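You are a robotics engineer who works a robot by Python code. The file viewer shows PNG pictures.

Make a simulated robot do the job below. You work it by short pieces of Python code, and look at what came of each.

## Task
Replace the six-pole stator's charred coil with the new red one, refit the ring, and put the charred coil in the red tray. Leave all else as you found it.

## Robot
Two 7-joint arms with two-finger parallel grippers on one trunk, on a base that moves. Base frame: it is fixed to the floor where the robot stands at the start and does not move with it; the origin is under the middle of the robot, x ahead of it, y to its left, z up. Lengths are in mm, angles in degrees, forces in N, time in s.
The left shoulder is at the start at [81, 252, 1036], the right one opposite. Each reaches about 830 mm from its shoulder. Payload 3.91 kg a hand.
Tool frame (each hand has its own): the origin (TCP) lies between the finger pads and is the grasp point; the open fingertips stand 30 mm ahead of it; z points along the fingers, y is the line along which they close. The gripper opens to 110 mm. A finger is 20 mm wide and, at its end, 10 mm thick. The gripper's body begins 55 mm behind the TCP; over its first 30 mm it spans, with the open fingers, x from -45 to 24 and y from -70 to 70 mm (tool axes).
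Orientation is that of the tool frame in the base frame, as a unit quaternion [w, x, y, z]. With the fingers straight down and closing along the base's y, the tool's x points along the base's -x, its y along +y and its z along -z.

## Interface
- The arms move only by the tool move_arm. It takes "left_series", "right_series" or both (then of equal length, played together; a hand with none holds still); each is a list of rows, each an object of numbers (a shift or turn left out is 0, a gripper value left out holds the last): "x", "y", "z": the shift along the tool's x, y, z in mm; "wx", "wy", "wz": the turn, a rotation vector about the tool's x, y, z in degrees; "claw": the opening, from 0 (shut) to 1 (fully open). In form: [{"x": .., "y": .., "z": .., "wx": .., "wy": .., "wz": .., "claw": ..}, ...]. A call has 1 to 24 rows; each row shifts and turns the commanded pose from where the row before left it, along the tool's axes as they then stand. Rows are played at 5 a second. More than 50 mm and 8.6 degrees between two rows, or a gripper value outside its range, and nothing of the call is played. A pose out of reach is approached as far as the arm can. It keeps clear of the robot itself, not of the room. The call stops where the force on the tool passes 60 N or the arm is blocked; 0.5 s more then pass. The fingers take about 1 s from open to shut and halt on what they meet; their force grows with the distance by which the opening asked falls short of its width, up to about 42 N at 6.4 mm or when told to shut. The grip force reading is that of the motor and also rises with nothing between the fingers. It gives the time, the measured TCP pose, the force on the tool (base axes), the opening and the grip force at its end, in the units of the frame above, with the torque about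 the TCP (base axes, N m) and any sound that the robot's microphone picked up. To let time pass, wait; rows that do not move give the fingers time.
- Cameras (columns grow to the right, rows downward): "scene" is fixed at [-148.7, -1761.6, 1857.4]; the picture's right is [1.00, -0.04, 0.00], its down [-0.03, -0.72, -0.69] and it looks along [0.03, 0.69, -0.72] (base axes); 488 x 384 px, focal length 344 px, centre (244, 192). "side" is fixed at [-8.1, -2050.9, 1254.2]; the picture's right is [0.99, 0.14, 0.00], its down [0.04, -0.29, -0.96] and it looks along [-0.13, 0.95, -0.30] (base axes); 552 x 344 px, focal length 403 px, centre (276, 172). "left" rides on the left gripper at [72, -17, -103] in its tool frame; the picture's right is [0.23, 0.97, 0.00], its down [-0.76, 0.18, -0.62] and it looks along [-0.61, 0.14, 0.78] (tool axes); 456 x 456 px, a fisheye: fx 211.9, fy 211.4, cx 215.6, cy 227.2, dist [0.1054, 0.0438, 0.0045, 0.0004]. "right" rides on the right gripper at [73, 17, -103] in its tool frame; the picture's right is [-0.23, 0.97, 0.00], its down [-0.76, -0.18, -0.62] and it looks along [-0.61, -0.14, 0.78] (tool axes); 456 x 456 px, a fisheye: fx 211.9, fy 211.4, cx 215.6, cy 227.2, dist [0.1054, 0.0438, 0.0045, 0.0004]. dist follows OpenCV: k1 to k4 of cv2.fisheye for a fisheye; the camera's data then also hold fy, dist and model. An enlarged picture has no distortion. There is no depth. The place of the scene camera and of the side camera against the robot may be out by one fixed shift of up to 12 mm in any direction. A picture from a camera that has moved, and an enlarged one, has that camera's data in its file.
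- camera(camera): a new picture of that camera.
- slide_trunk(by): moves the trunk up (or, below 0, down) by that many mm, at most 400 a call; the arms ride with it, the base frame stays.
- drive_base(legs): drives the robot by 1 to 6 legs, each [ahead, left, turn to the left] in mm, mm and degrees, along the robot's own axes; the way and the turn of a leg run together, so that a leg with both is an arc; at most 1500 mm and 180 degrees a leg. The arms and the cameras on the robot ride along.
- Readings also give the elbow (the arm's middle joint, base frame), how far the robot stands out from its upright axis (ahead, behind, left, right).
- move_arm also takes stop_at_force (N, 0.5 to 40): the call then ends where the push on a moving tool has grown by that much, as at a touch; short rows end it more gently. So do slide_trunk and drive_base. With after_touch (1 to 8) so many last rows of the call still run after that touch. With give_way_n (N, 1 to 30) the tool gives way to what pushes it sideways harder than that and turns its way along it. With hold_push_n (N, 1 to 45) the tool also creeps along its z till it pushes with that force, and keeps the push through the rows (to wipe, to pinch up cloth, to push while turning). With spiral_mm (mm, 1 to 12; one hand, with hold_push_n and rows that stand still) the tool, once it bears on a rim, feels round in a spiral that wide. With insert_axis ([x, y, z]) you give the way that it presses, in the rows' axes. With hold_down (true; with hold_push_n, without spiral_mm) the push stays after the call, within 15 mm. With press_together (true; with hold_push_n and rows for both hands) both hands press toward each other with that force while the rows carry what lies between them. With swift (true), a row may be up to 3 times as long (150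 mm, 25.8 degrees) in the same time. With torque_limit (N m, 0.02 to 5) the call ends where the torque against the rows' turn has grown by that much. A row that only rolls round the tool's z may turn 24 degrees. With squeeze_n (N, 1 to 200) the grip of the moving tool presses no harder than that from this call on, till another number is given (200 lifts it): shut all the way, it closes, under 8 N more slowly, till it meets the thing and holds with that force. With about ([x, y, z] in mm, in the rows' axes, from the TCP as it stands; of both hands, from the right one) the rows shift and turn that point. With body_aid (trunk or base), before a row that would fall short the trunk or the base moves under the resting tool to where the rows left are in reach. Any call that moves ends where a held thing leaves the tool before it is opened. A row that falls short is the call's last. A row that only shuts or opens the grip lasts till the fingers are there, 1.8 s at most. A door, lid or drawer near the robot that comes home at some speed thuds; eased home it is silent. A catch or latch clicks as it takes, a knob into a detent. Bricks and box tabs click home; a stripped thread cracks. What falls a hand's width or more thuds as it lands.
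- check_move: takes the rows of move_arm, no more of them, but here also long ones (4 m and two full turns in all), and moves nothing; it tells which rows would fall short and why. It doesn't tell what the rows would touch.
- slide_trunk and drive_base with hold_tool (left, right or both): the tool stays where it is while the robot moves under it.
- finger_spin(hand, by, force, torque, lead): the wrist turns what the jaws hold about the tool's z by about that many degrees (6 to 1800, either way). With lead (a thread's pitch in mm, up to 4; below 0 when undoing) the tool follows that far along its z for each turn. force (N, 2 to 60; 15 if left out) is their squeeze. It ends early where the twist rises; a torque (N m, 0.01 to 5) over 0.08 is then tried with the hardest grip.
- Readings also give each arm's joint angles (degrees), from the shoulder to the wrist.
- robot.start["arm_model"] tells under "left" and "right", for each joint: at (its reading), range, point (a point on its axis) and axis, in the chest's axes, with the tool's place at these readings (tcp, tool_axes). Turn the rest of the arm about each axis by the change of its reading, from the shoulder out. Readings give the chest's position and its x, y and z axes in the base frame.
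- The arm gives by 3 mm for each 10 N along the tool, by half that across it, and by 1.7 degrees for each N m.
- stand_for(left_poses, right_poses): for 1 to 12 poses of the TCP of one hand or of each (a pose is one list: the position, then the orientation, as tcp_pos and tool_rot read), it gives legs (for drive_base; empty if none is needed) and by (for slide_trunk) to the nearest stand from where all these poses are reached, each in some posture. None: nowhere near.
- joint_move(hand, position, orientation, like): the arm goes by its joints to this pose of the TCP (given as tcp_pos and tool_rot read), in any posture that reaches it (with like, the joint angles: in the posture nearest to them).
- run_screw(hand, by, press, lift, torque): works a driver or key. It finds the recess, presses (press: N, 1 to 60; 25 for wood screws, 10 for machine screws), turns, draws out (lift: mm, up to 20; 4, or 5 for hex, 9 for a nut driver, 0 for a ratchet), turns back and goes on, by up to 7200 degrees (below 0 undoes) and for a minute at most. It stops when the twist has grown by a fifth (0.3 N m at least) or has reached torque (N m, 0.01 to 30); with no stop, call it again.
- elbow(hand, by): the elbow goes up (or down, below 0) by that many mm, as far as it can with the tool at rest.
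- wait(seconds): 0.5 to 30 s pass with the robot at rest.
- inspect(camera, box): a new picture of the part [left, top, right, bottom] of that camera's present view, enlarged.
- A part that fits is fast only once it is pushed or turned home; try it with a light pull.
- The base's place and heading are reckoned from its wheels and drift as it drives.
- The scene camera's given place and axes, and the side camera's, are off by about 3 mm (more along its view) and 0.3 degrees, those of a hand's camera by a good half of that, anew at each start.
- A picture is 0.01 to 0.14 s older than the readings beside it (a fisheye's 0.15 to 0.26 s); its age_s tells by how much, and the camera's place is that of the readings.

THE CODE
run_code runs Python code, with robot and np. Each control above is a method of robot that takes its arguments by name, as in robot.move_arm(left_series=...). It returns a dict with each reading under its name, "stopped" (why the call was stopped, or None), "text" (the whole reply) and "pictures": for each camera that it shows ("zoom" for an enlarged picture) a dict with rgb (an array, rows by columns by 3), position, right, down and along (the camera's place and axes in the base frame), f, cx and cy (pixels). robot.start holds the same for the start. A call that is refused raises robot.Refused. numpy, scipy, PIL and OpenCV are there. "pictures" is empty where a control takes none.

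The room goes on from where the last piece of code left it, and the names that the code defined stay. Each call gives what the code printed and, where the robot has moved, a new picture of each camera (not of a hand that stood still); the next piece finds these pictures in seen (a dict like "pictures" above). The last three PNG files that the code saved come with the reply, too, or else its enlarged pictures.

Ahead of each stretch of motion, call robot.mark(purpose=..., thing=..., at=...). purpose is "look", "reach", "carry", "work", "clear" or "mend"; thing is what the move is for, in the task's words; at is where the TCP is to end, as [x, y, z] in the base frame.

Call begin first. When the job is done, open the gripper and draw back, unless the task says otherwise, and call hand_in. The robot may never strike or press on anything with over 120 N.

Request:
begin()

```text
The code runs in /workdir/runs/start0.
time_s: 0.0
left_tcp_pos: [495.0, 217.5, 1055.0]
left_tool_rot: [0.001, 0.0, 1.0, 0.0]
left_force: [-0.6, 0.4, 0.2]
left_moment: [0.01, 0.02, 0.0]
left_finger_gap: 110.2
left_finger_force: 0.0
left_joint angles: [137.0, 40.8, -71.3, 98.2, -74.9, 115.2, -117.5]
left_elbow: [342.5, 446.4, 1108.8]
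right_tcp_pos: [346.4, -117.7, 1054.6]
right_tool_rot: [0.0, 0.001, 1.0, 0.0]
right_force: [-0.4, 0.0, 0.5]
right_moment: [-0.01, -0.01, -0.01]
right_finger_gap: 109.9
right_finger_force: 0.0
right_joint angles: [132.9, 28.4, -57.8, 122.2, -61.5, 115.2, -77.4]
right_elbow: [378.8, -386.3, 1100.5]
trunk travel left (down, up): [-297.0, 217.0]
robot x, y, heading: [2.3, 0.8, 0.0]
stands out: [545.0, 316.0, 524.0, 462.0]
chest position: [65.7, -0.1, 1048.2]
chest axes: [[0.8314, 0.0, -0.5556], [0.0, 1.0, 0.0], [0.5556, 0.0, 0.8314]]
at 0 s; pictures: scene, right, left, side
```

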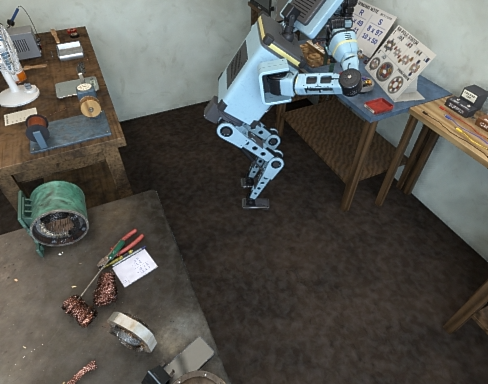

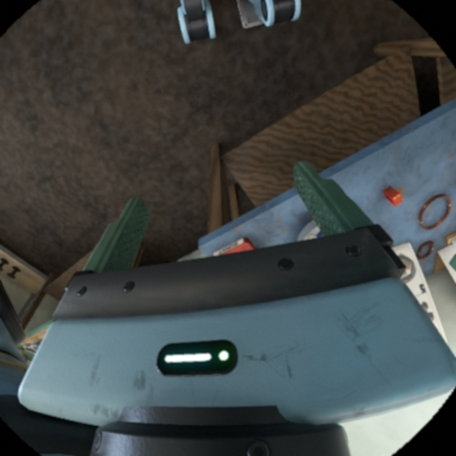

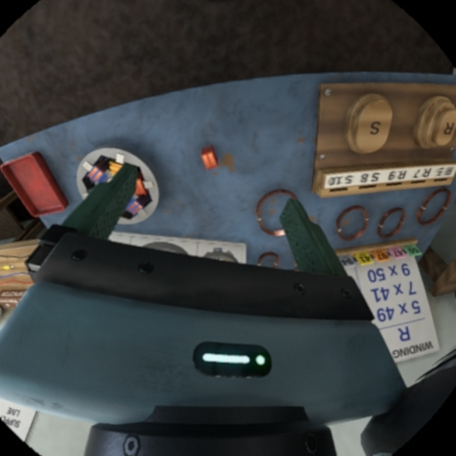

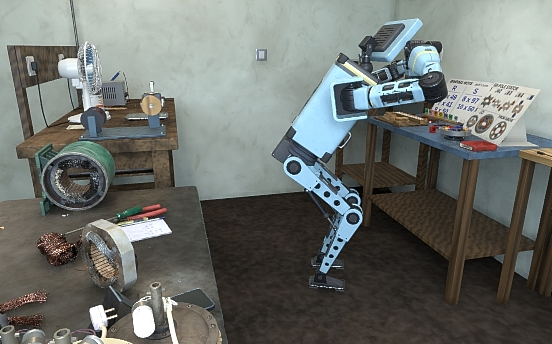

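```python
from PIL import Image
import cv2
def save(p,name):
    Image.fromarray(np.asarray(p['rgb']).astype(np.uint8)).save(name)
r=robot.inspect(camera="side",box=[440,70,550,160]); save(r['pictures']['zoom'],'a.png')
print({k:v for k,v in r['pictures']['zoom'].items() if k!='rgb'}, r['pictures']['zoom']['rgb'].shape)
r=robot.inspect(camera="scene",box=[340,10,450,120]); save(r['pictures']['zoom'],'b.png')
r=robot.inspect(camera="left",box=[60,130,180,250]); save(r['pictures']['zoom'],'c.png')
print({k:v for k,v in r['pictures']['zoom'].items() if k!='rgb'}, r['pictures']['zoom']['rgb'].shape)
print(robot.start.keys())
print(robot.start['arm_model'])
```

```text
{'position': array([   -8.1, -2050.9,  1254.2]), 'right': array([0.9905, 0.1377, 0.    ]), 'down': array([ 0.0407, -0.2929, -0.9553]), 'along': array([-0.1316,  0.9462, -0.2958]), 'f': 1539.7, 'cx': -502.9, 'cy': 389.9, 'age_s': 0.045} (344, 552, 3)
{'position': array([ 422.4,  200. , 1159.5]), 'right': array([-0.2275,  0.9738,  0.0013]), 'down': array([0.7619, 0.1771, 0.623 ]), 'along': array([ 0.6064,  0.1427, -0.7822]), 'f': 651.8, 'cx': 566.3, 'cy': 365.5, 'age_s': 0.185} (456, 456, 3)
dict_keys(['stopped', 'text', 'time_s', 'left_tcp_pos', 'left_tool_rot', 'left_force', 'left_moment', 'left_finger_gap', 'left_finger_force', 'left_joint angles', 'left_elbow', 'right_tcp_pos', 'right_tool_rot', 'right_force', 'right_moment', 'right_finger_gap', 'right_finger_force', 'right_joint angles', 'right_elbow', 'trunk travel left (down, up)', 'robot x, y, heading', 'stands out', 'chest position', 'chest axes', 'pictures', 'arm_model'])
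{'left': {'at': [136.99, 40.81, -71.26, 98.18, -74.86, 115.16, -117.51], 'range': [[-66.0, 170.0], [-23.0, 147.0], [-147.0, 147.0], [2.0, 144.0], [-164.0, 164.0], [-115.0, 115.0], [-172.0, 172.0]], 'point': [[20.0, 182.0, 0.0], [20.0, 252.0, 0.0], [71.6, 317.2, 55.3], [197.5, 448.0, 204.3], [224.6, 385.4, 281.3], [247.9, 217.8, 403.7], [278.5, 217.8, 358.0]], 'axis': [[0.0, -1.0, 0.0], [-0.7312, 0.0, 0.6822], [-0.5163, -0.6535, -0.5535], [0.8357, -0.2432, -0.4924], [-0.1118, 0.8025, -0.5861], [0.7373, 0.4624, 0.4925], [-0.5555, 0.0001, 0.8315]], 'slides': [False, False, False, False, False, False, False], 'tcp': [353.5, 217.8, 245.7], 'tool_axes': [[-0.8315, -0.0006, -0.5555], [-0.0005, 1.0, -0.0004], [0.5555, -0.0001, -0.8315]]}, 'right': {'at': [132.92, 28.45, -57.82, 122.18, -61.49, 115.16, -77.43], 'range': [[-66.0, 170.0], [-23.0, 147.0], [-147.0, 147.0], [2.0, 144.0], [-164.0, 164.0], [-115.0, 115.0], [-172.0, 172.0]], 'point': [[20.0, -182.0, 0.0], [20.0, -252.0, 0.0], [84.3, -299.6, 59.8], [232.3, -388.2, 219.2], [208.2, -301.6, 269.0], [124.7, -117.0, 319.9], [155.3, -117.0, 274.2]], 'axis': [[0.0, -1.0, 0.0], [0.6809, 0.0, -0.7323], [0.6439, -0.4763, 0.5987], [-0.7621, -0.4683, 0.447], [-0.4, 0.8835, 0.2437], [-0.8111, -0.2175, -0.5429], [0.5562, -0.0002, -0.831]], 'slides': [False, False, False, False, False, False, False], 'tcp': [230.4, -117.0, 162.0], 'tool_axes': [[-0.831, 0.0001, -0.5562], [0.0002, 1.0, -0.0001], [0.5562, -0.0002, -0.831]]}}
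at 0 s; pictures: a.png, b.png, c.png
```

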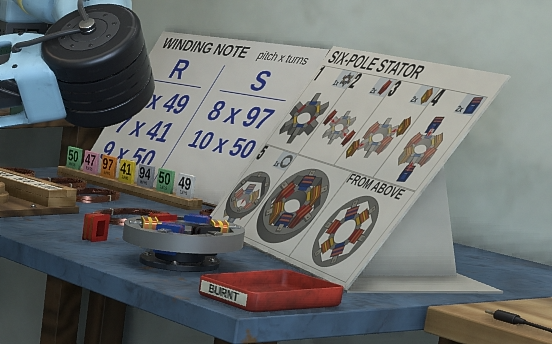

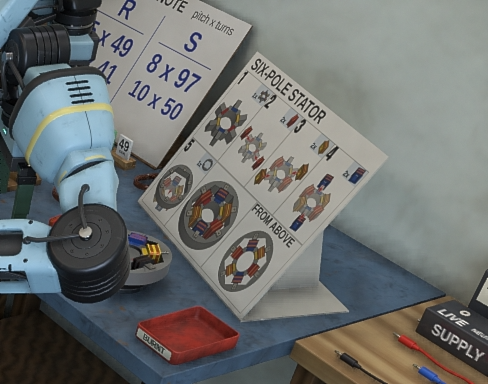

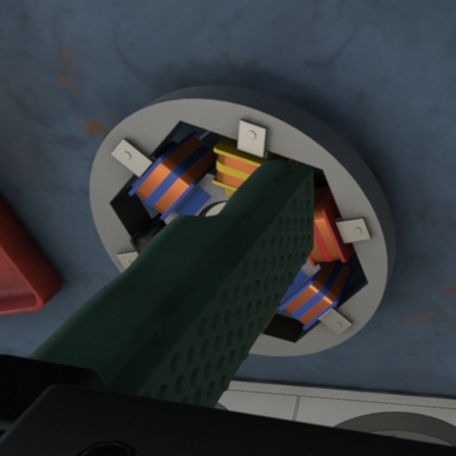

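```python
def insp(cam,box,name=None,scale=2):
    r=robot.inspect(camera=cam,box=box); p=r['pictures']['zoom']
    if name:
        im=Image.fromarray(np.asarray(p['rgb']).astype(np.uint8)); im=im.resize((im.width*scale,im.height*scale),Image.LANCZOS); im.save(name)
    return p
pa=insp('scene',[380,35,430,75],'a.png')
pb=insp('scene',[365,55,425,100],'b.png')
pc=insp('side',[440,115,488,145],'c.png')
```

```text
at 0 s; pictures: a.png, b.png, c.png
```

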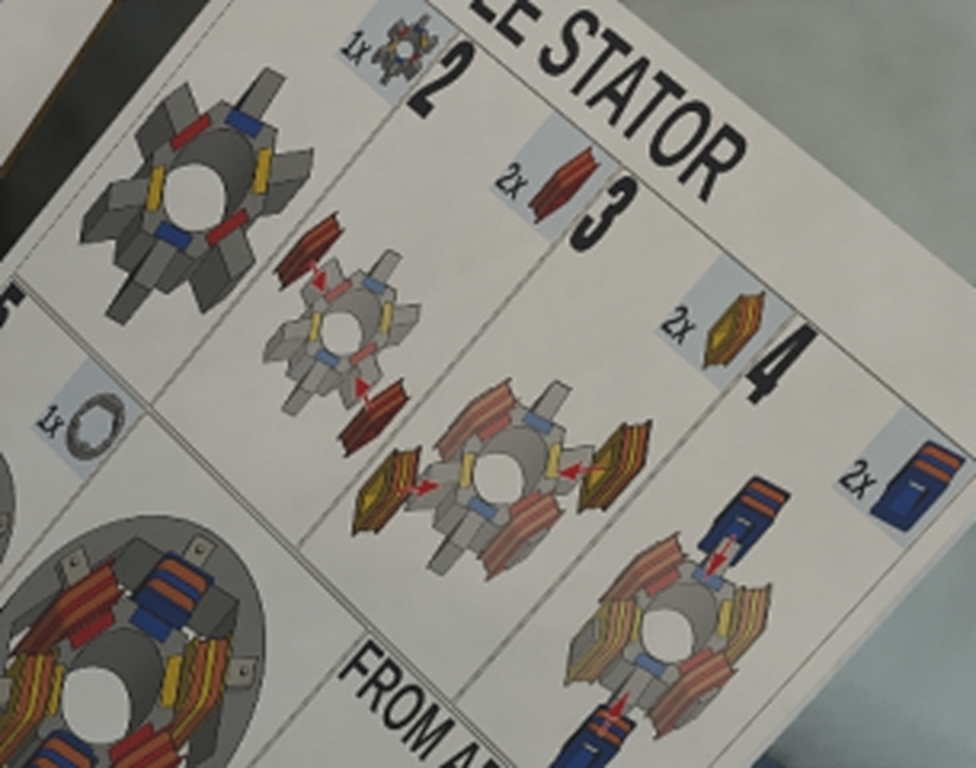

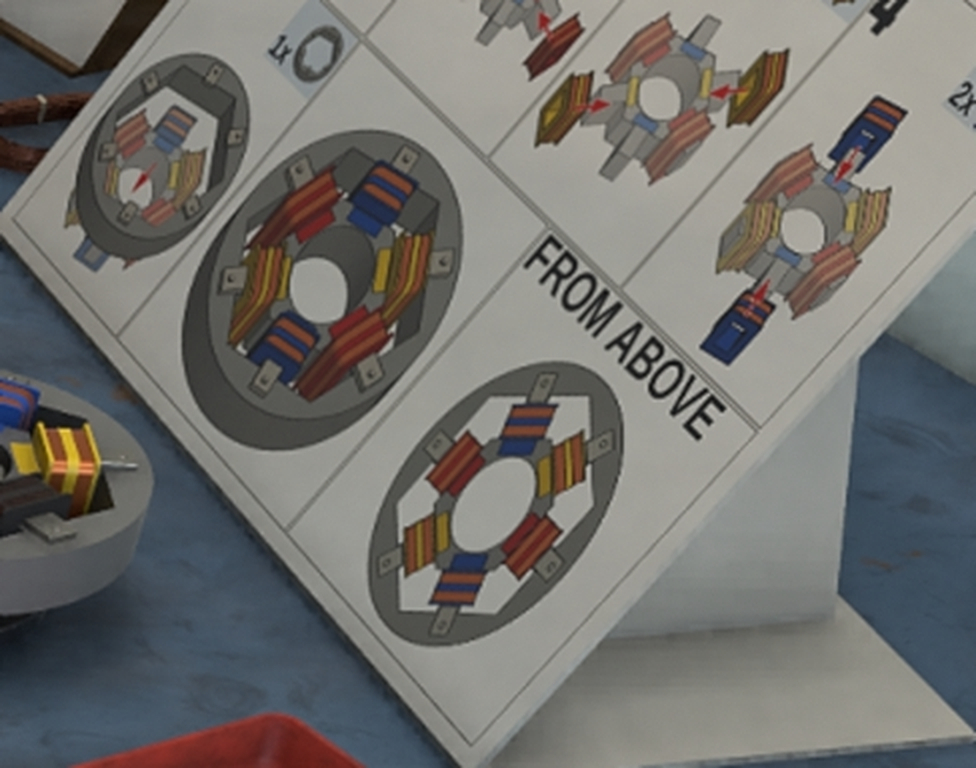

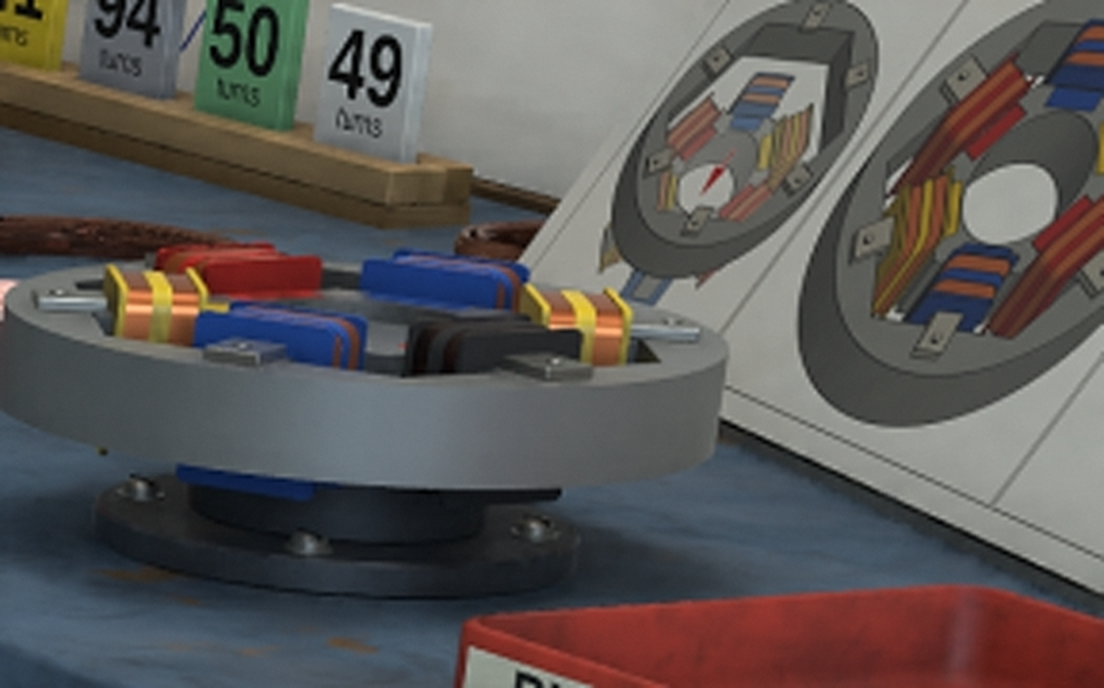

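```python
P0=robot.start['pictures']
for k,p in P0.items(): print(k,{a:b for a,b in p.items() if a!='rgb'})
s1=insp('side',[424,114,472,144],'a.png')
s2=insp('scene',[348,68,396,106],'b.png')
l1=insp('left',[70,140,170,240],'c.png')
for p in (s1,s2,l1): print({a:b for a,b in p.items() if a!='rgb'},p['rgb'].shape)
```

```text
scene {'position': array([ -148.7, -1761.6,  1857.4]), 'right': array([ 0.9992, -0.0406,  0.    ]), 'down': array([-0.0292, -0.7187, -0.6947]), 'along': array([ 0.0282,  0.6941, -0.7193]), 'f': 344.0, 'cx': 244.0, 'cy': 192.0, 'age_s': 0.031}
right {'position': array([ 273. ,  -98.9, 1156.5]), 'right': array([ 2.288e-01,  9.735e-01, -2.000e-04]), 'down': array([ 0.7607, -0.1786,  0.624 ]), 'along': array([ 0.6075, -0.1429, -0.7814]), 'f': 211.9, 'cx': 215.6, 'cy': 227.2, 'fy': 211.4, 'dist': array([0.1054, 0.0438, 0.0045, 0.0004]), 'model': 'fisheye', 'age_s': 0.179}
left {'position': array([ 422.4,  200. , 1159.5]), 'right': array([-0.2275,  0.9738,  0.0013]), 'down': array([0.7619, 0.1771, 0.623 ]), 'along': array([ 0.6064,  0.1427, -0.7822]), 'f': 211.9, 'cx': 215.6, 'cy': 227.2, 'fy': 211.4, 'dist': array([0.1054, 0.0438, 0.0045, 0.0004]), 'model': 'fisheye', 'age_s': 0.185}
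side {'position': array([   -8.1, -2050.9,  1254.2]), 'right': array([0.9905, 0.1377, 0.    ]), 'down': array([ 0.0407, -0.2929, -0.9553]), 'along': array([-0.1316,  0.9462, -0.2958]), 'f': 402.8, 'cx': 276.0, 'cy': 172.0, 'age_s': 0.045}
{'position': array([   -8.1, -2050.9,  1254.2]), 'right': array([0.9905, 0.1377, 0.    ]), 'down': array([ 0.0407, -0.2929, -0.9553]), 'along': array([-0.1316,  0.9462, -0.2958]), 'f': 4619.1, 'cx': -1696.3, 'cy': 665.1, 'age_s': 0.045} (344, 552, 3)
{'position': array([ -148.7, -1761.6,  1857.4]), 'right': array([ 0.9992, -0.0406,  0.    ]), 'down': array([-0.0292, -0.7187, -0.6947]), 'along': array([ 0.0282,  0.6941, -0.7193]), 'f': 3476.0, 'cx': -1049.5, 'cy': 1253.1, 'age_s': 0.031} (384, 488, 3)
{'position': array([ 422.4,  200. , 1159.5]), 'right': array([-0.2275,  0.9738,  0.0013]), 'down': array([0.7619, 0.1771, 0.623 ]), 'along': array([ 0.6064,  0.1427, -0.7822]), 'f': 791.4, 'cx': 628.1, 'cy': 389.8, 'age_s': 0.185} (456, 456, 3)
at 0 s; pictures: a.png, b.png, c.png
```

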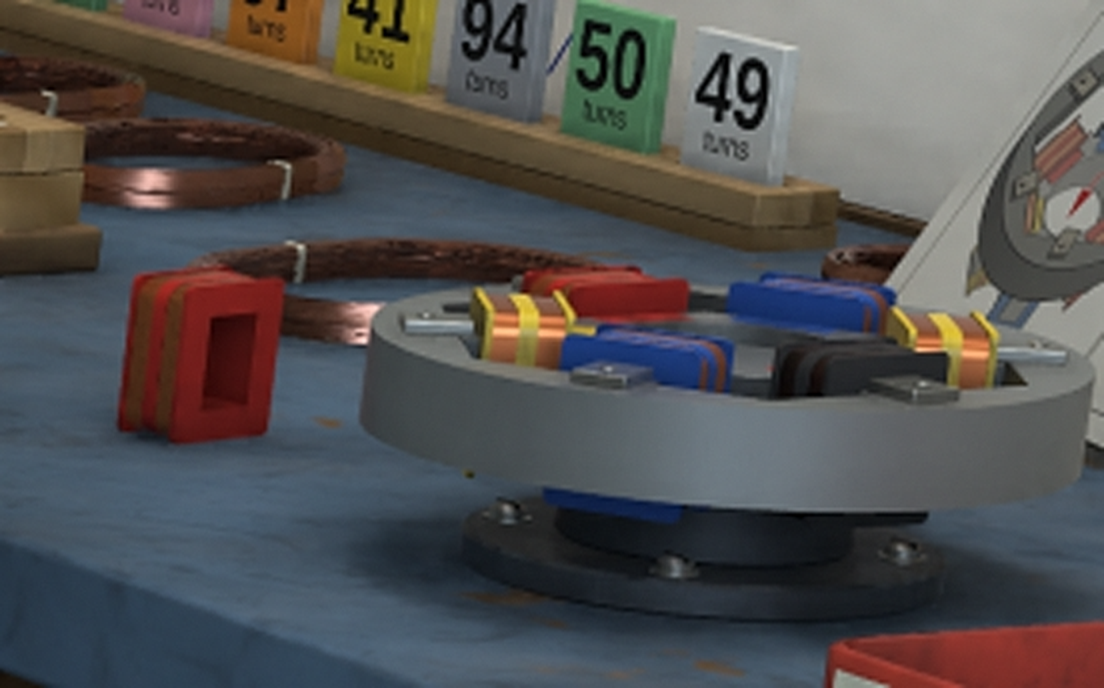

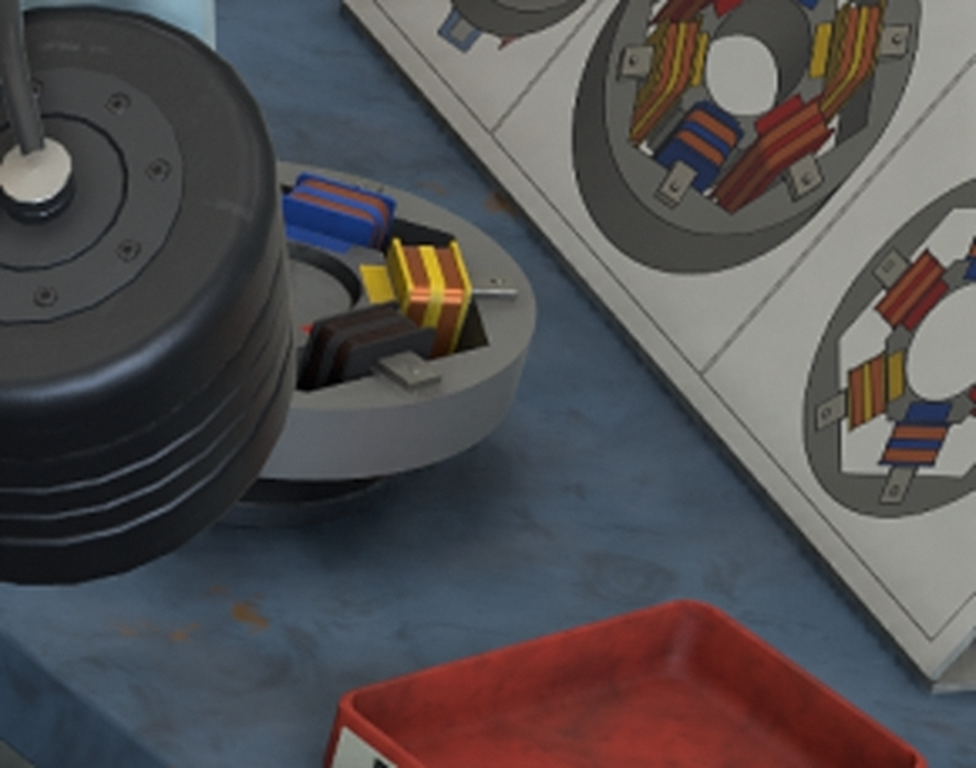

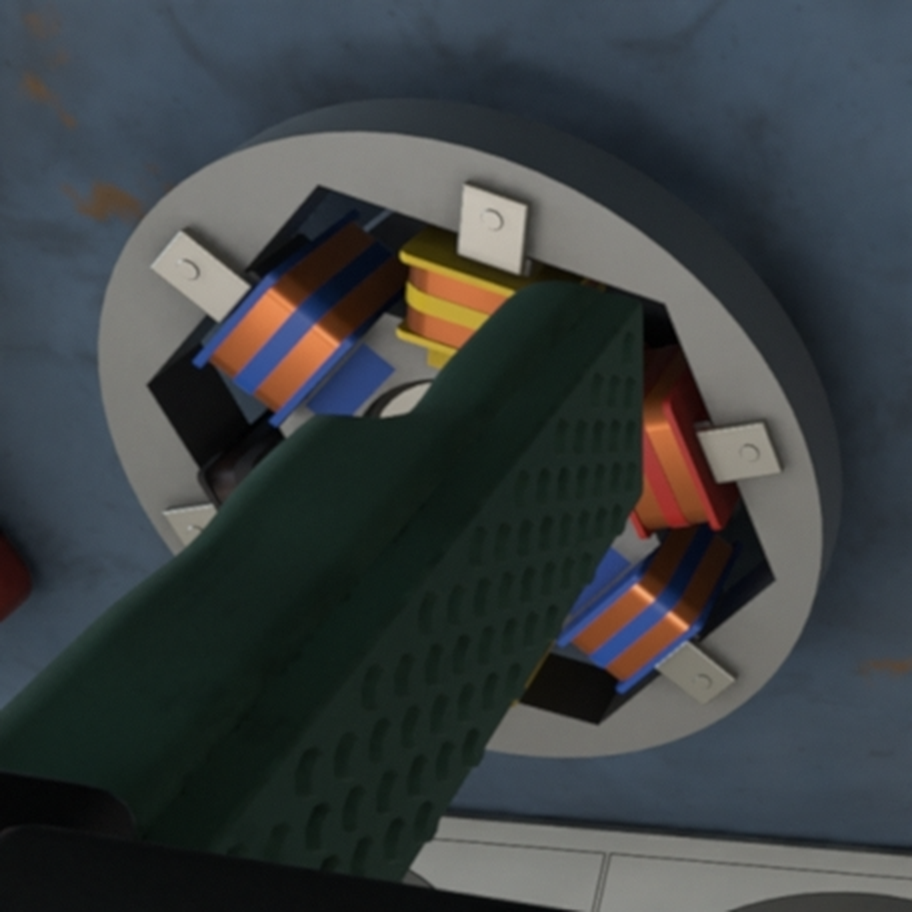

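```python
from scipy.spatial.transform import Rotation as Rot
from scipy.optimize import least_squares
def ray(p,u,v,s=1):
    u=(u+0.5)/s-0.5 if s!=1 else u; v=(v+0.5)/s-0.5 if s!=1 else v
    if p.get('model')=='fisheye':
        K=np.array([[p['f'],0,p['cx']],[0,p['fy'],p['cy']],[0,0,1]])
        x,y=cv2.fisheye.undistortPoints(np.array([[[u,v]]],float),K,np.array(p['dist'],float))[0,0]
    else:
        x=(u-p['cx'])/p['f']; y=(v-p['cy'])/p.get('fy',p['f'])
    d=x*np.array(p['right'])+y*np.array(p['down'])+np.array(p['along'])
    return np.array(p['position'],float),d/np.linalg.norm(d)
def tri(*rs):
    A=np.zeros((3,3));b=np.zeros(3)
    for o,d in rs:
        M=np.eye(3)-np.outer(d,d);A+=M;b+=M@o
    X=np.linalg.solve(A,b)
    return X,[round(float(np.linalg.norm(np.cross(X-o,d))),1) for o,d in rs]
def onz(r,z):
    o,d=r; return o+d*(z-o[2])/d[2]
def proj(p,X,s=1):
    X=np.atleast_2d(np.array(X,float))-np.array(p['position'])
    c=np.stack([X@np.array(p['right']),X@np.array(p['down']),X@np.array(p['along'])],1)
    if p.get('model')=='fisheye':
        r=np.hypot(c[:,0],c[:,1]); th=np.arctan2(r,c[:,2]); k=p['dist']
        td=th*(1+k[0]*th**2+k[1]*th**4+k[2]*th**6+k[3]*th**8)
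        uv=np.stack([p['f']*td*c[:,0]/r+p['cx'],p['fy']*td*c[:,1]/r+p['cy']],1)
    else:
        uv=np.stack([p['f']*c[:,0]/c[:,2]+p['cx'],p.get('fy',p['f'])*c[:,1]/c[:,2]+p['cy']],1)
    return (uv+0.5)*s-0.5
np.set_printoptions(precision=1,suppress=True)
print('yellowL',tri(ray(l1,491,219,2),ray(s1,430,317,2)))
print('blue near',tri(ray(l1,189,268,2),ray(s1,608,371,2)))
print('black',tri(ray(l1,197,530,2),ray(s1,920,381,2),ray(s2,412,368,2)))
print('black',tri(ray(s1,920,381,2),ray(s2,412,368,2)))
print('yellowR',tri(ray(s1,1040,347,2),ray(s2,497,283,2)))
l2=insp('left',[185,135,235,185],'a.png')
l3=insp('left',[0,130,110,240],'b.png')
r1=insp('right',[365,170,420,225],'c.png')
```

```text
yellowL (array([555.8,  83.3, 860.4]), [0.4, 0.4])
blue near (array([578.9,  26. , 860.1]), [0.4, 0.4])
black (array([639.2,  17.2, 860.1]), [0.3, 2.2, 2.2])
black (array([637.4,  12.3, 861.9]), [2.0, 2.0])
yellowR (array([676.7,  61. , 860.9]), [1.9, 1.9])
at 0 s; pictures: a.png, b.png, c.png
```

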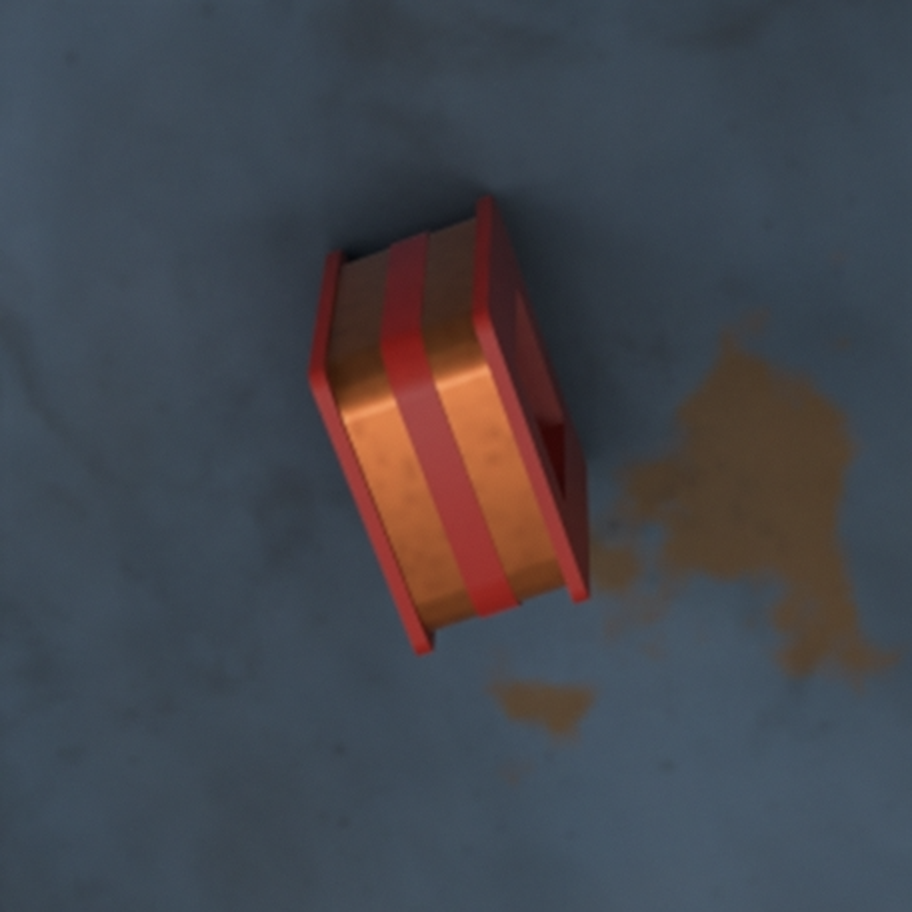

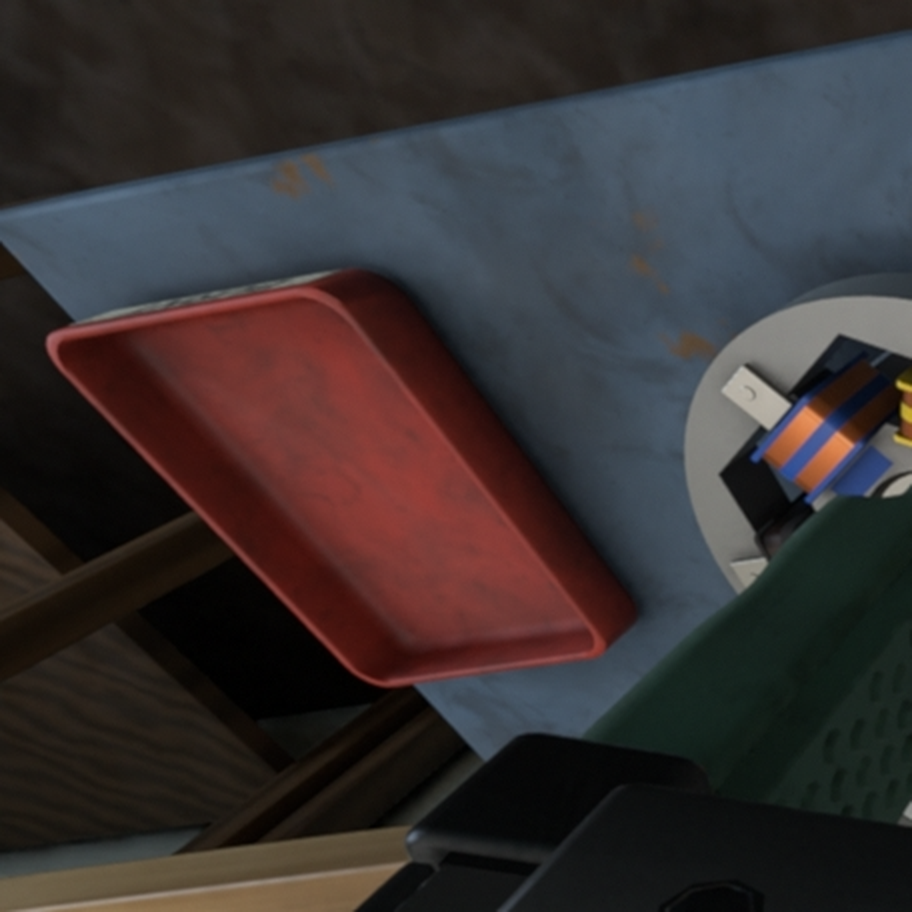

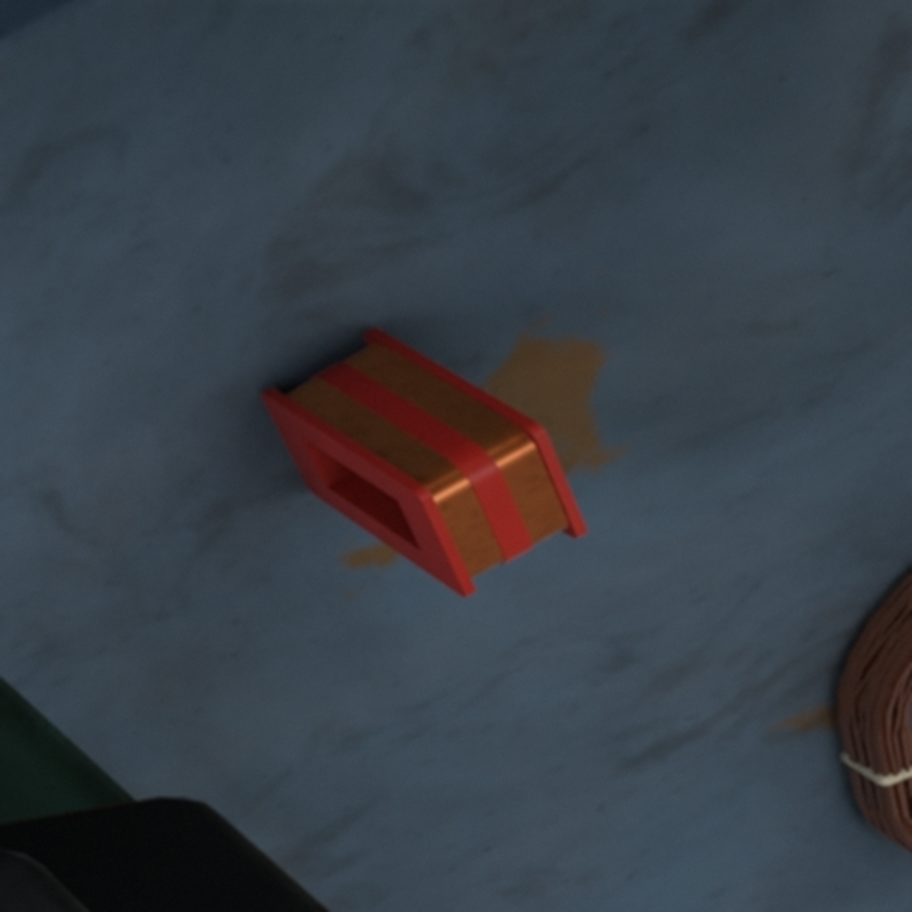

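```python
prs={'tnl':((316,375),(423,492)),'tnr':((484,320),(540,427)),'tfl':((423,651),(467,594)),'tfr':((580,597),(580,535)),'bnl':((335,253),(269,392)),'bnr':((486,198),(372,331))}
C={}
for k,(a,b) in prs.items():
    C[k],e=tri(ray(l2,*a,2),ray(r1,*b,2)); print(k,C[k],e)
for k,a,b in [('tnl',(316,375),(184,287)),('tfl',(423,651),(281,278)),('tnr',(484,320),(135,275)),('bnl',(335,253),(171,442)),('bnr',(486,198),(120,430))]:
    print(k,tri(ray(l2,*a,2),ray(s1,*b,2)))
for n,uv in dict(b1=(189,268),y=(491,219),r=(749,453),b2=(703,680),k=(197,530)).items(): print(n,onz(ray(l1,*uv,2),860.3))
def circ(pts):
    pts=np.array(pts)[:,:2]; A=np.c_[2*pts,np.ones(len(pts))]; s=np.linalg.lstsq(A,(pts**2).sum(1),rcond=None)[0]; r=np.sqrt(s[2]+s[0]**2+s[1]**2); return s[:2],r,np.linalg.norm(pts-s[:2],axis=1)-r
pts=[onz(ray(l1,*uv,2),857) for uv in [(98,350),(150,208),(350,131),(560,181),(720,298),(822,530),(770,680),(560,757),(130,490)]]
print(circ(pts))
print([onz(ray(l1,*uv,2),857) for uv in [(147,384),(319,185),(665,304),(775,579),(598,724)]])
print('tray',[onz(ray(l3,*uv,2),830) for uv in [(45,335),(325,282),(608,655),(370,688)]])
```

```text
tnl [533.  205.2 838.3] [2.6, 2.6]
tnr [524.4 219.6 837.9] [2.7, 2.7]
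tfl [557.6 220.6 837.8] [2.6, 2.6]
tfr [548.6 234.4 838. ] [2.6, 2.6]
bnl [533.1 205.2 802.2] [2.5, 2.5]
bnr [524.3 219.1 802. ] [2.6, 2.6]
tnl (array([532.6, 204.2, 844.1]), [0.8, 0.8])
tfl (array([557.4, 219.2, 844. ]), [0.1, 0.1])
tnr (array([524.3, 218.2, 844.1]), [0.7, 0.7])
bnl (array([533.5, 204.2, 806.8]), [0.5, 0.5])
bnr (array([524.8, 217.9, 806.7]), [0.5, 0.5])
b1 [578.4  26.3 860.3]
y [555.5  83.4 860.3]
r [593.7 132.3 860.3]
b2 [654.5 123.9 860.3]
k [639.1  17.6 860.3]
(array([616.8,  74.9]), np.float64(73.07155983550291), array([-0.3, -0. , -0.3, -0. ,  0.4, -0.2,  0.1, -0.3,  0.5]))
[array([607.7,  11.8, 857. ]), array([557.6,  51.1, 857. ]), array([566.5, 114.4, 857. ]), array([625.6, 138.2, 857. ]), array([675.8,  99. , 857. ])]
tray [array([ 622.5, -187.3,  830. ]), array([ 587.5, -102. ,  830. ]), array([706.4, -56.7, 830. ]), array([ 741.3, -144. ,  830. ])]
at 0 s; pictures: none, as the robot has not moved
```

```python
f1=insp('right',[280,150,390,260],'a.png')
f2=insp('right',[65,185,175,295],'b.png')
print(proj(P0['side'],[[346,-117,1040],[495,217,1040]]),proj(P0['scene'],[[346,-117,1040],[495,217,1040]]))
f3=insp('scene',[310,45,370,105],'c.png')
```

```text
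[[410.6  96.2]
 [428.4  89.5]] [[328.4  68. ]
 [341.8  40.3]]
at 0 s; pictures: a.png, b.png, c.png
```

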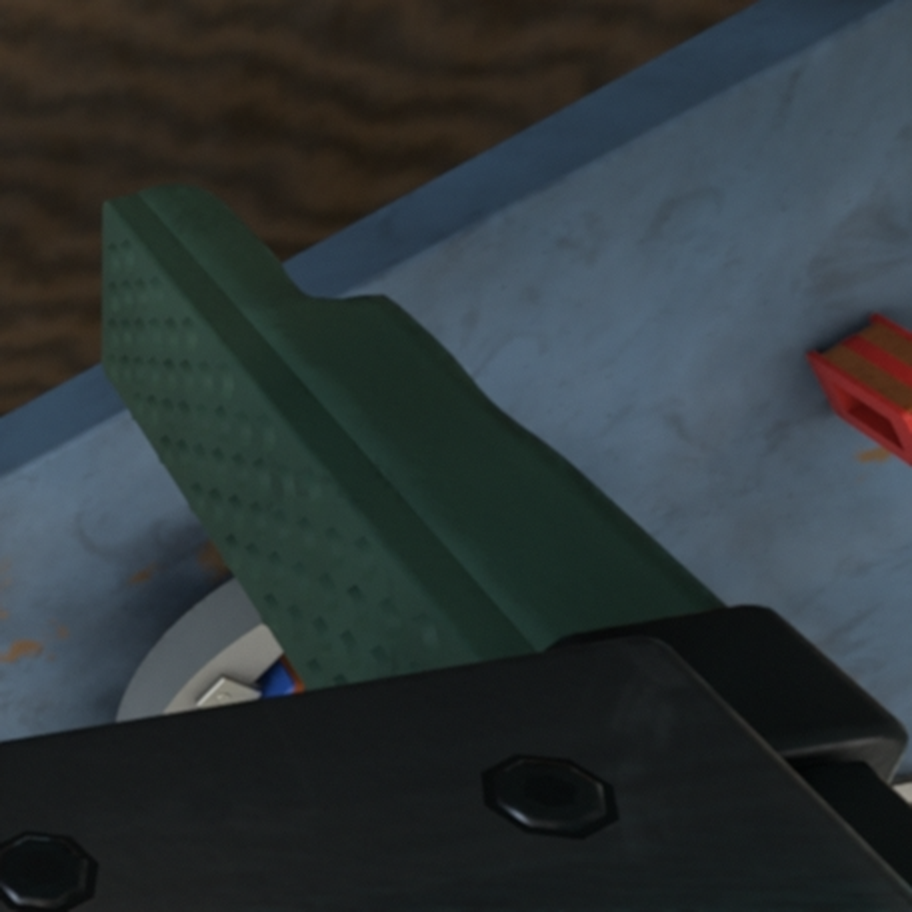

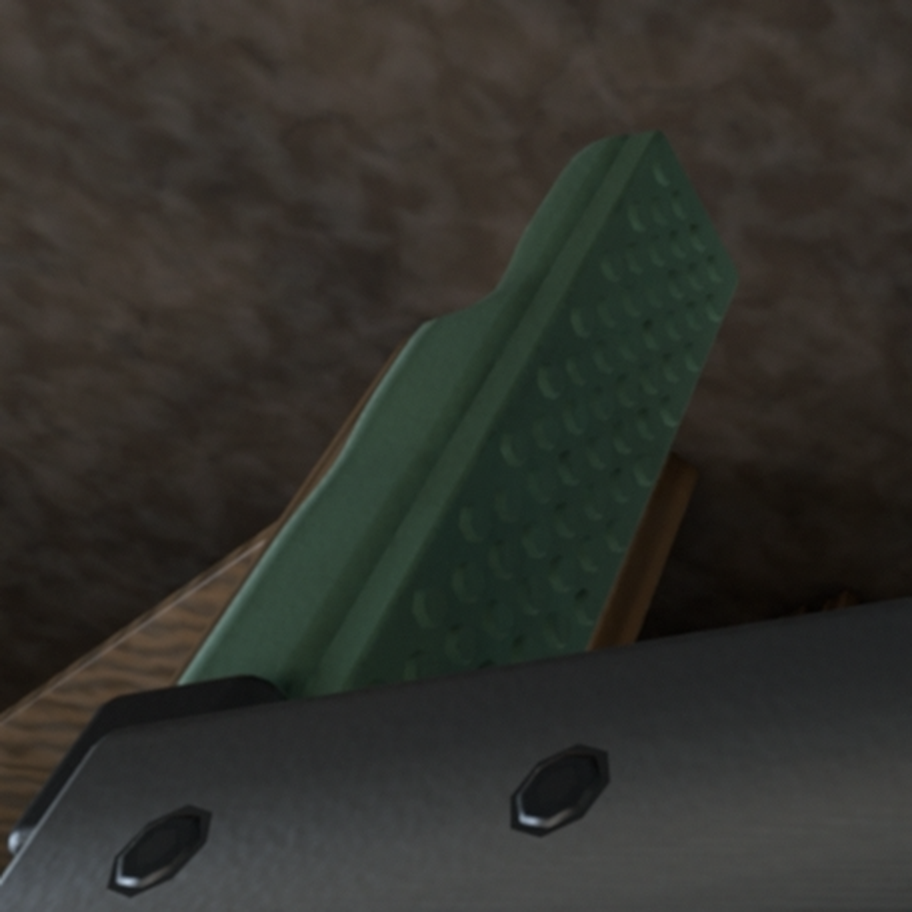

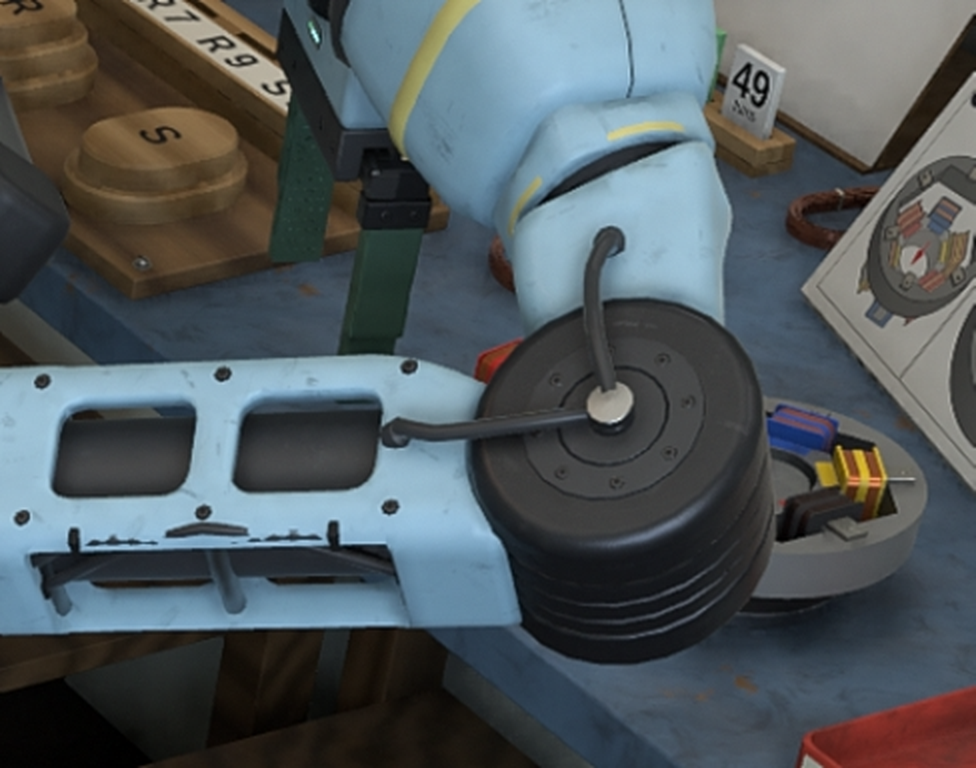

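```python
def Rq(q): return Rot.from_quat([q[1],q[2],q[3],q[0]]).as_matrix()
def qR(R):
    q=Rot.from_matrix(R).as_quat(); return [float(q[3]),float(q[0]),float(q[1]),float(q[2])]
S=robot.start
def pose(st,h): return np.array(st[h+'_tcp_pos'],float),Rq(st[h+'_tool_rot'])
tp,tR=pose(S,'right')
def tool_ray(p,uv,s,tp,tR):
    o,d=ray(p,*uv,s); return tR.T@(o-tp),tR.T@d
def onax(r,ax,v):
    o,d=r; return o+d*(v-o[ax])/d[ax]
print('cam in tool',tR.T@(f1['position']-tp))
for uv in [(104,203),(101,362),(485,660),(305,690)]: print('pad+',onax(tool_ray(f1,uv,2,tp,tR),1,55))
for uv in [(660,130),(738,275),(345,690),(588,650)]: print('pad-',onax(tool_ray(f2,uv,2,tp,tR),1,-55))
for uv in [(104,203),(140,193),(190,185),(225,205),(285,265),(305,293),(385,295),(490,400),(560,450),(725,607),(485,660)]: print(onax(tool_ray(f1,uv,2,tp,tR),0,10))
print()
for uv in [(660,130),(620,135),(575,155),(495,290),(425,320),(335,465),(270,530),(178,683),(345,690)]: print(onax(tool_ray(f2,uv,2,tp,tR),0,10))
def ortho(p,z,x0,x1,y0,y1,res,name=None,grid=50):
    xs=np.arange(x1,x0,-res); ys=np.arange(y1,y0,-res)
    X,Y=np.meshgrid(xs,ys,indexing='ij')
    uv=proj(p,np.stack([X.ravel(),Y.ravel(),np.full(X.size,z)],1)).astype(np.float32)
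    im=cv2.remap(np.asarray(p['rgb']).astype(np.uint8),uv[:,0].reshape(X.shape),uv[:,1].reshape(X.shape),cv2.INTER_CUBIC)
    if grid:
        for x in np.arange(np.ceil(x0/grid)*grid,x1,grid):
            r=int(round((x1-x)/res)); cv2.line(im,(0,r),(im.shape[1],r),(255,255,0),1); cv2.putText(im,str(int(x)),(2,r-2),0,0.4,(255,255,255))
        for y in np.arange(np.ceil(y0/grid)*grid,y1,grid):
            c=int(round((y1-y)/res)); cv2.line(im,(c,0),(c,im.shape[0]),(255,255,0),1); cv2.putText(im,str(int(y)),(c+2,12),0,0.4,(255,255,255))
    if name: Image.fromarray(im).save(name)
    return im
ortho(P0['left'],805,350,850,-250,600,0.8,'a.png');
sb=insp('scene',[365,15,455,115],'b.png'); sd=insp('side',[455,70,550,165],'c.png')
```

```text
cam in tool [  73.4   18.7 -101.9]
pad+ [16.8 55.  19.7]
pad+ [-0.  55.  20.2]
pad+ [ 17.8  55.  -47. ]
pad+ [ -0.9  55.  -28.6]
pad- [  9.3 -55.   35.2]
pad- [-10.5 -55.   35.6]
pad- [  9.2 -55.  -39. ]
pad- [-11.3 -55.  -18.9]
[10.  59.4 34.4]
[10.  63.2 34.9]
[10.  67.9 34.3]
[10.  69.1 28.1]
[10.  69.2 13.8]
[10.  68.7  8.2]
[10.  73.9  5.2]
[ 10.   73.4 -12.7]
[ 10.   74.3 -20.2]
[ 10.   74.  -38.1]
[ 10.   60.1 -39.3]

[ 10.  -54.1  33.6]
[ 10.  -59.   34.5]
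[ 10.  -63.4  32. ]
[ 10.  -62.7   7.7]
[ 10.  -68.6   4.9]
[ 10.  -67.7 -14.7]
[ 10.  -69.9 -21.5]
[ 10.  -68.7 -36.6]
[ 10.  -54.1 -39.8]
at 0 s; pictures: a.png, b.png, c.png
```

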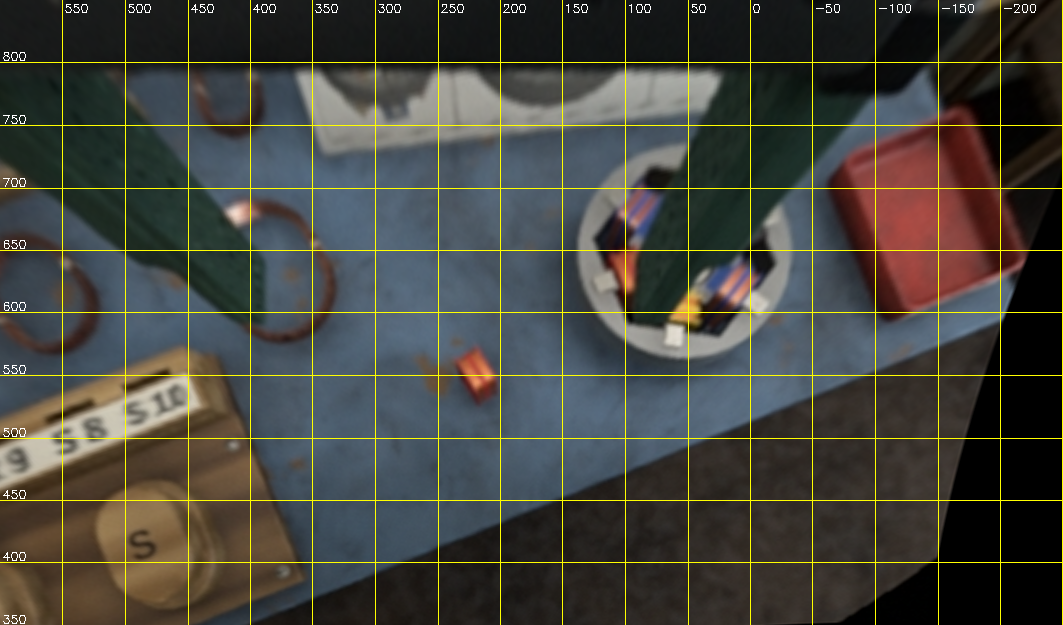

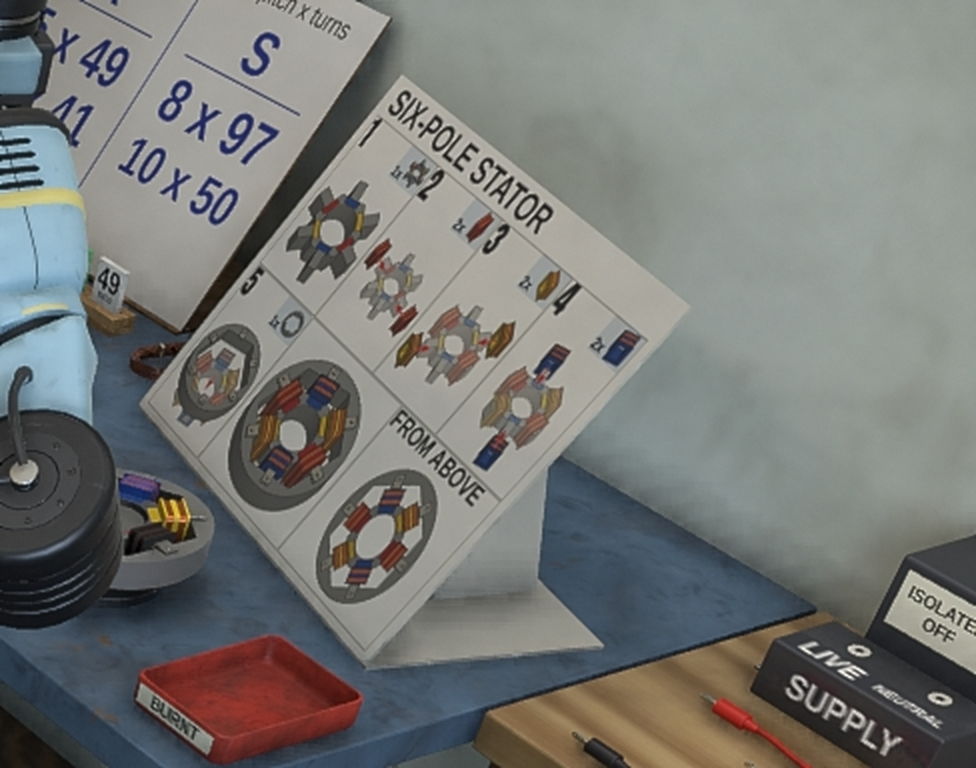

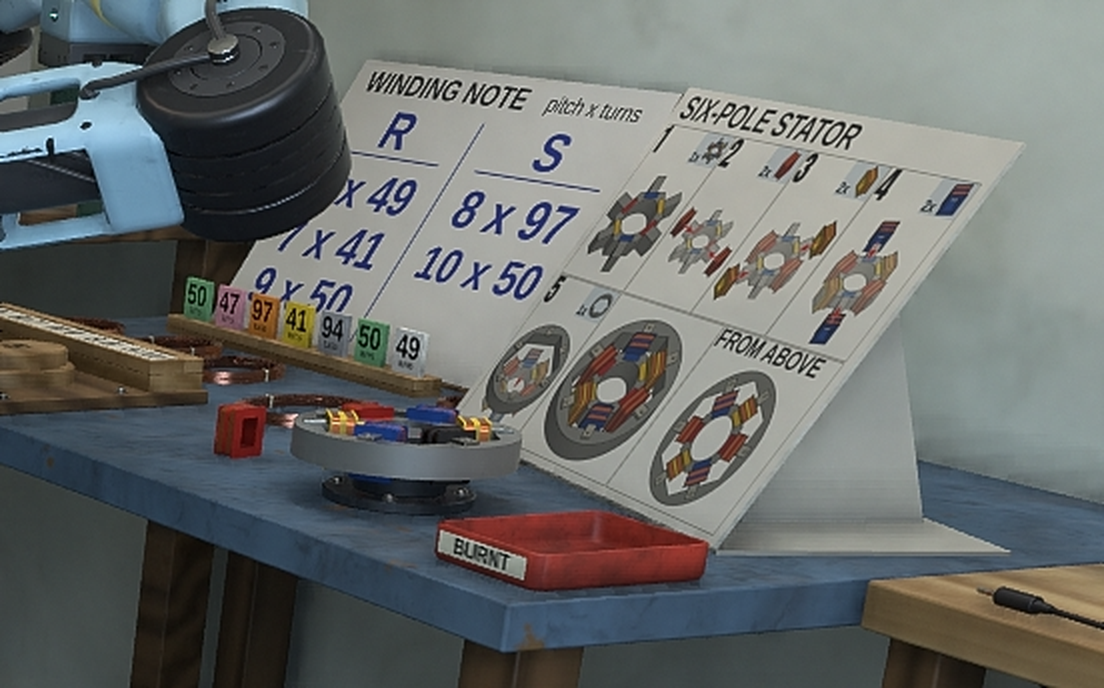

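```python
def tile(ps,name,s=1,gain=1.0):
    ims=[np.clip(np.asarray(p['rgb']).astype(float)*gain,0,255).astype(np.uint8) for p in ps]
    im=Image.fromarray(np.hstack(ims)); im=im.resize((int(im.width*s),int(im.height*s)),Image.LANCZOS); im.save(name)
ra=insp('right',[278,154,318,194]); rb=insp('right',[122,186,162,226])
la=insp('left',[115,155,155,195]); lb=insp('left',[265,190,305,230])
tile([rb,ra],'a.png',1,1.8); tile([la,lb],'b.png',1,1.8)
```

```text
at 0 s; pictures: a.png, b.png
```

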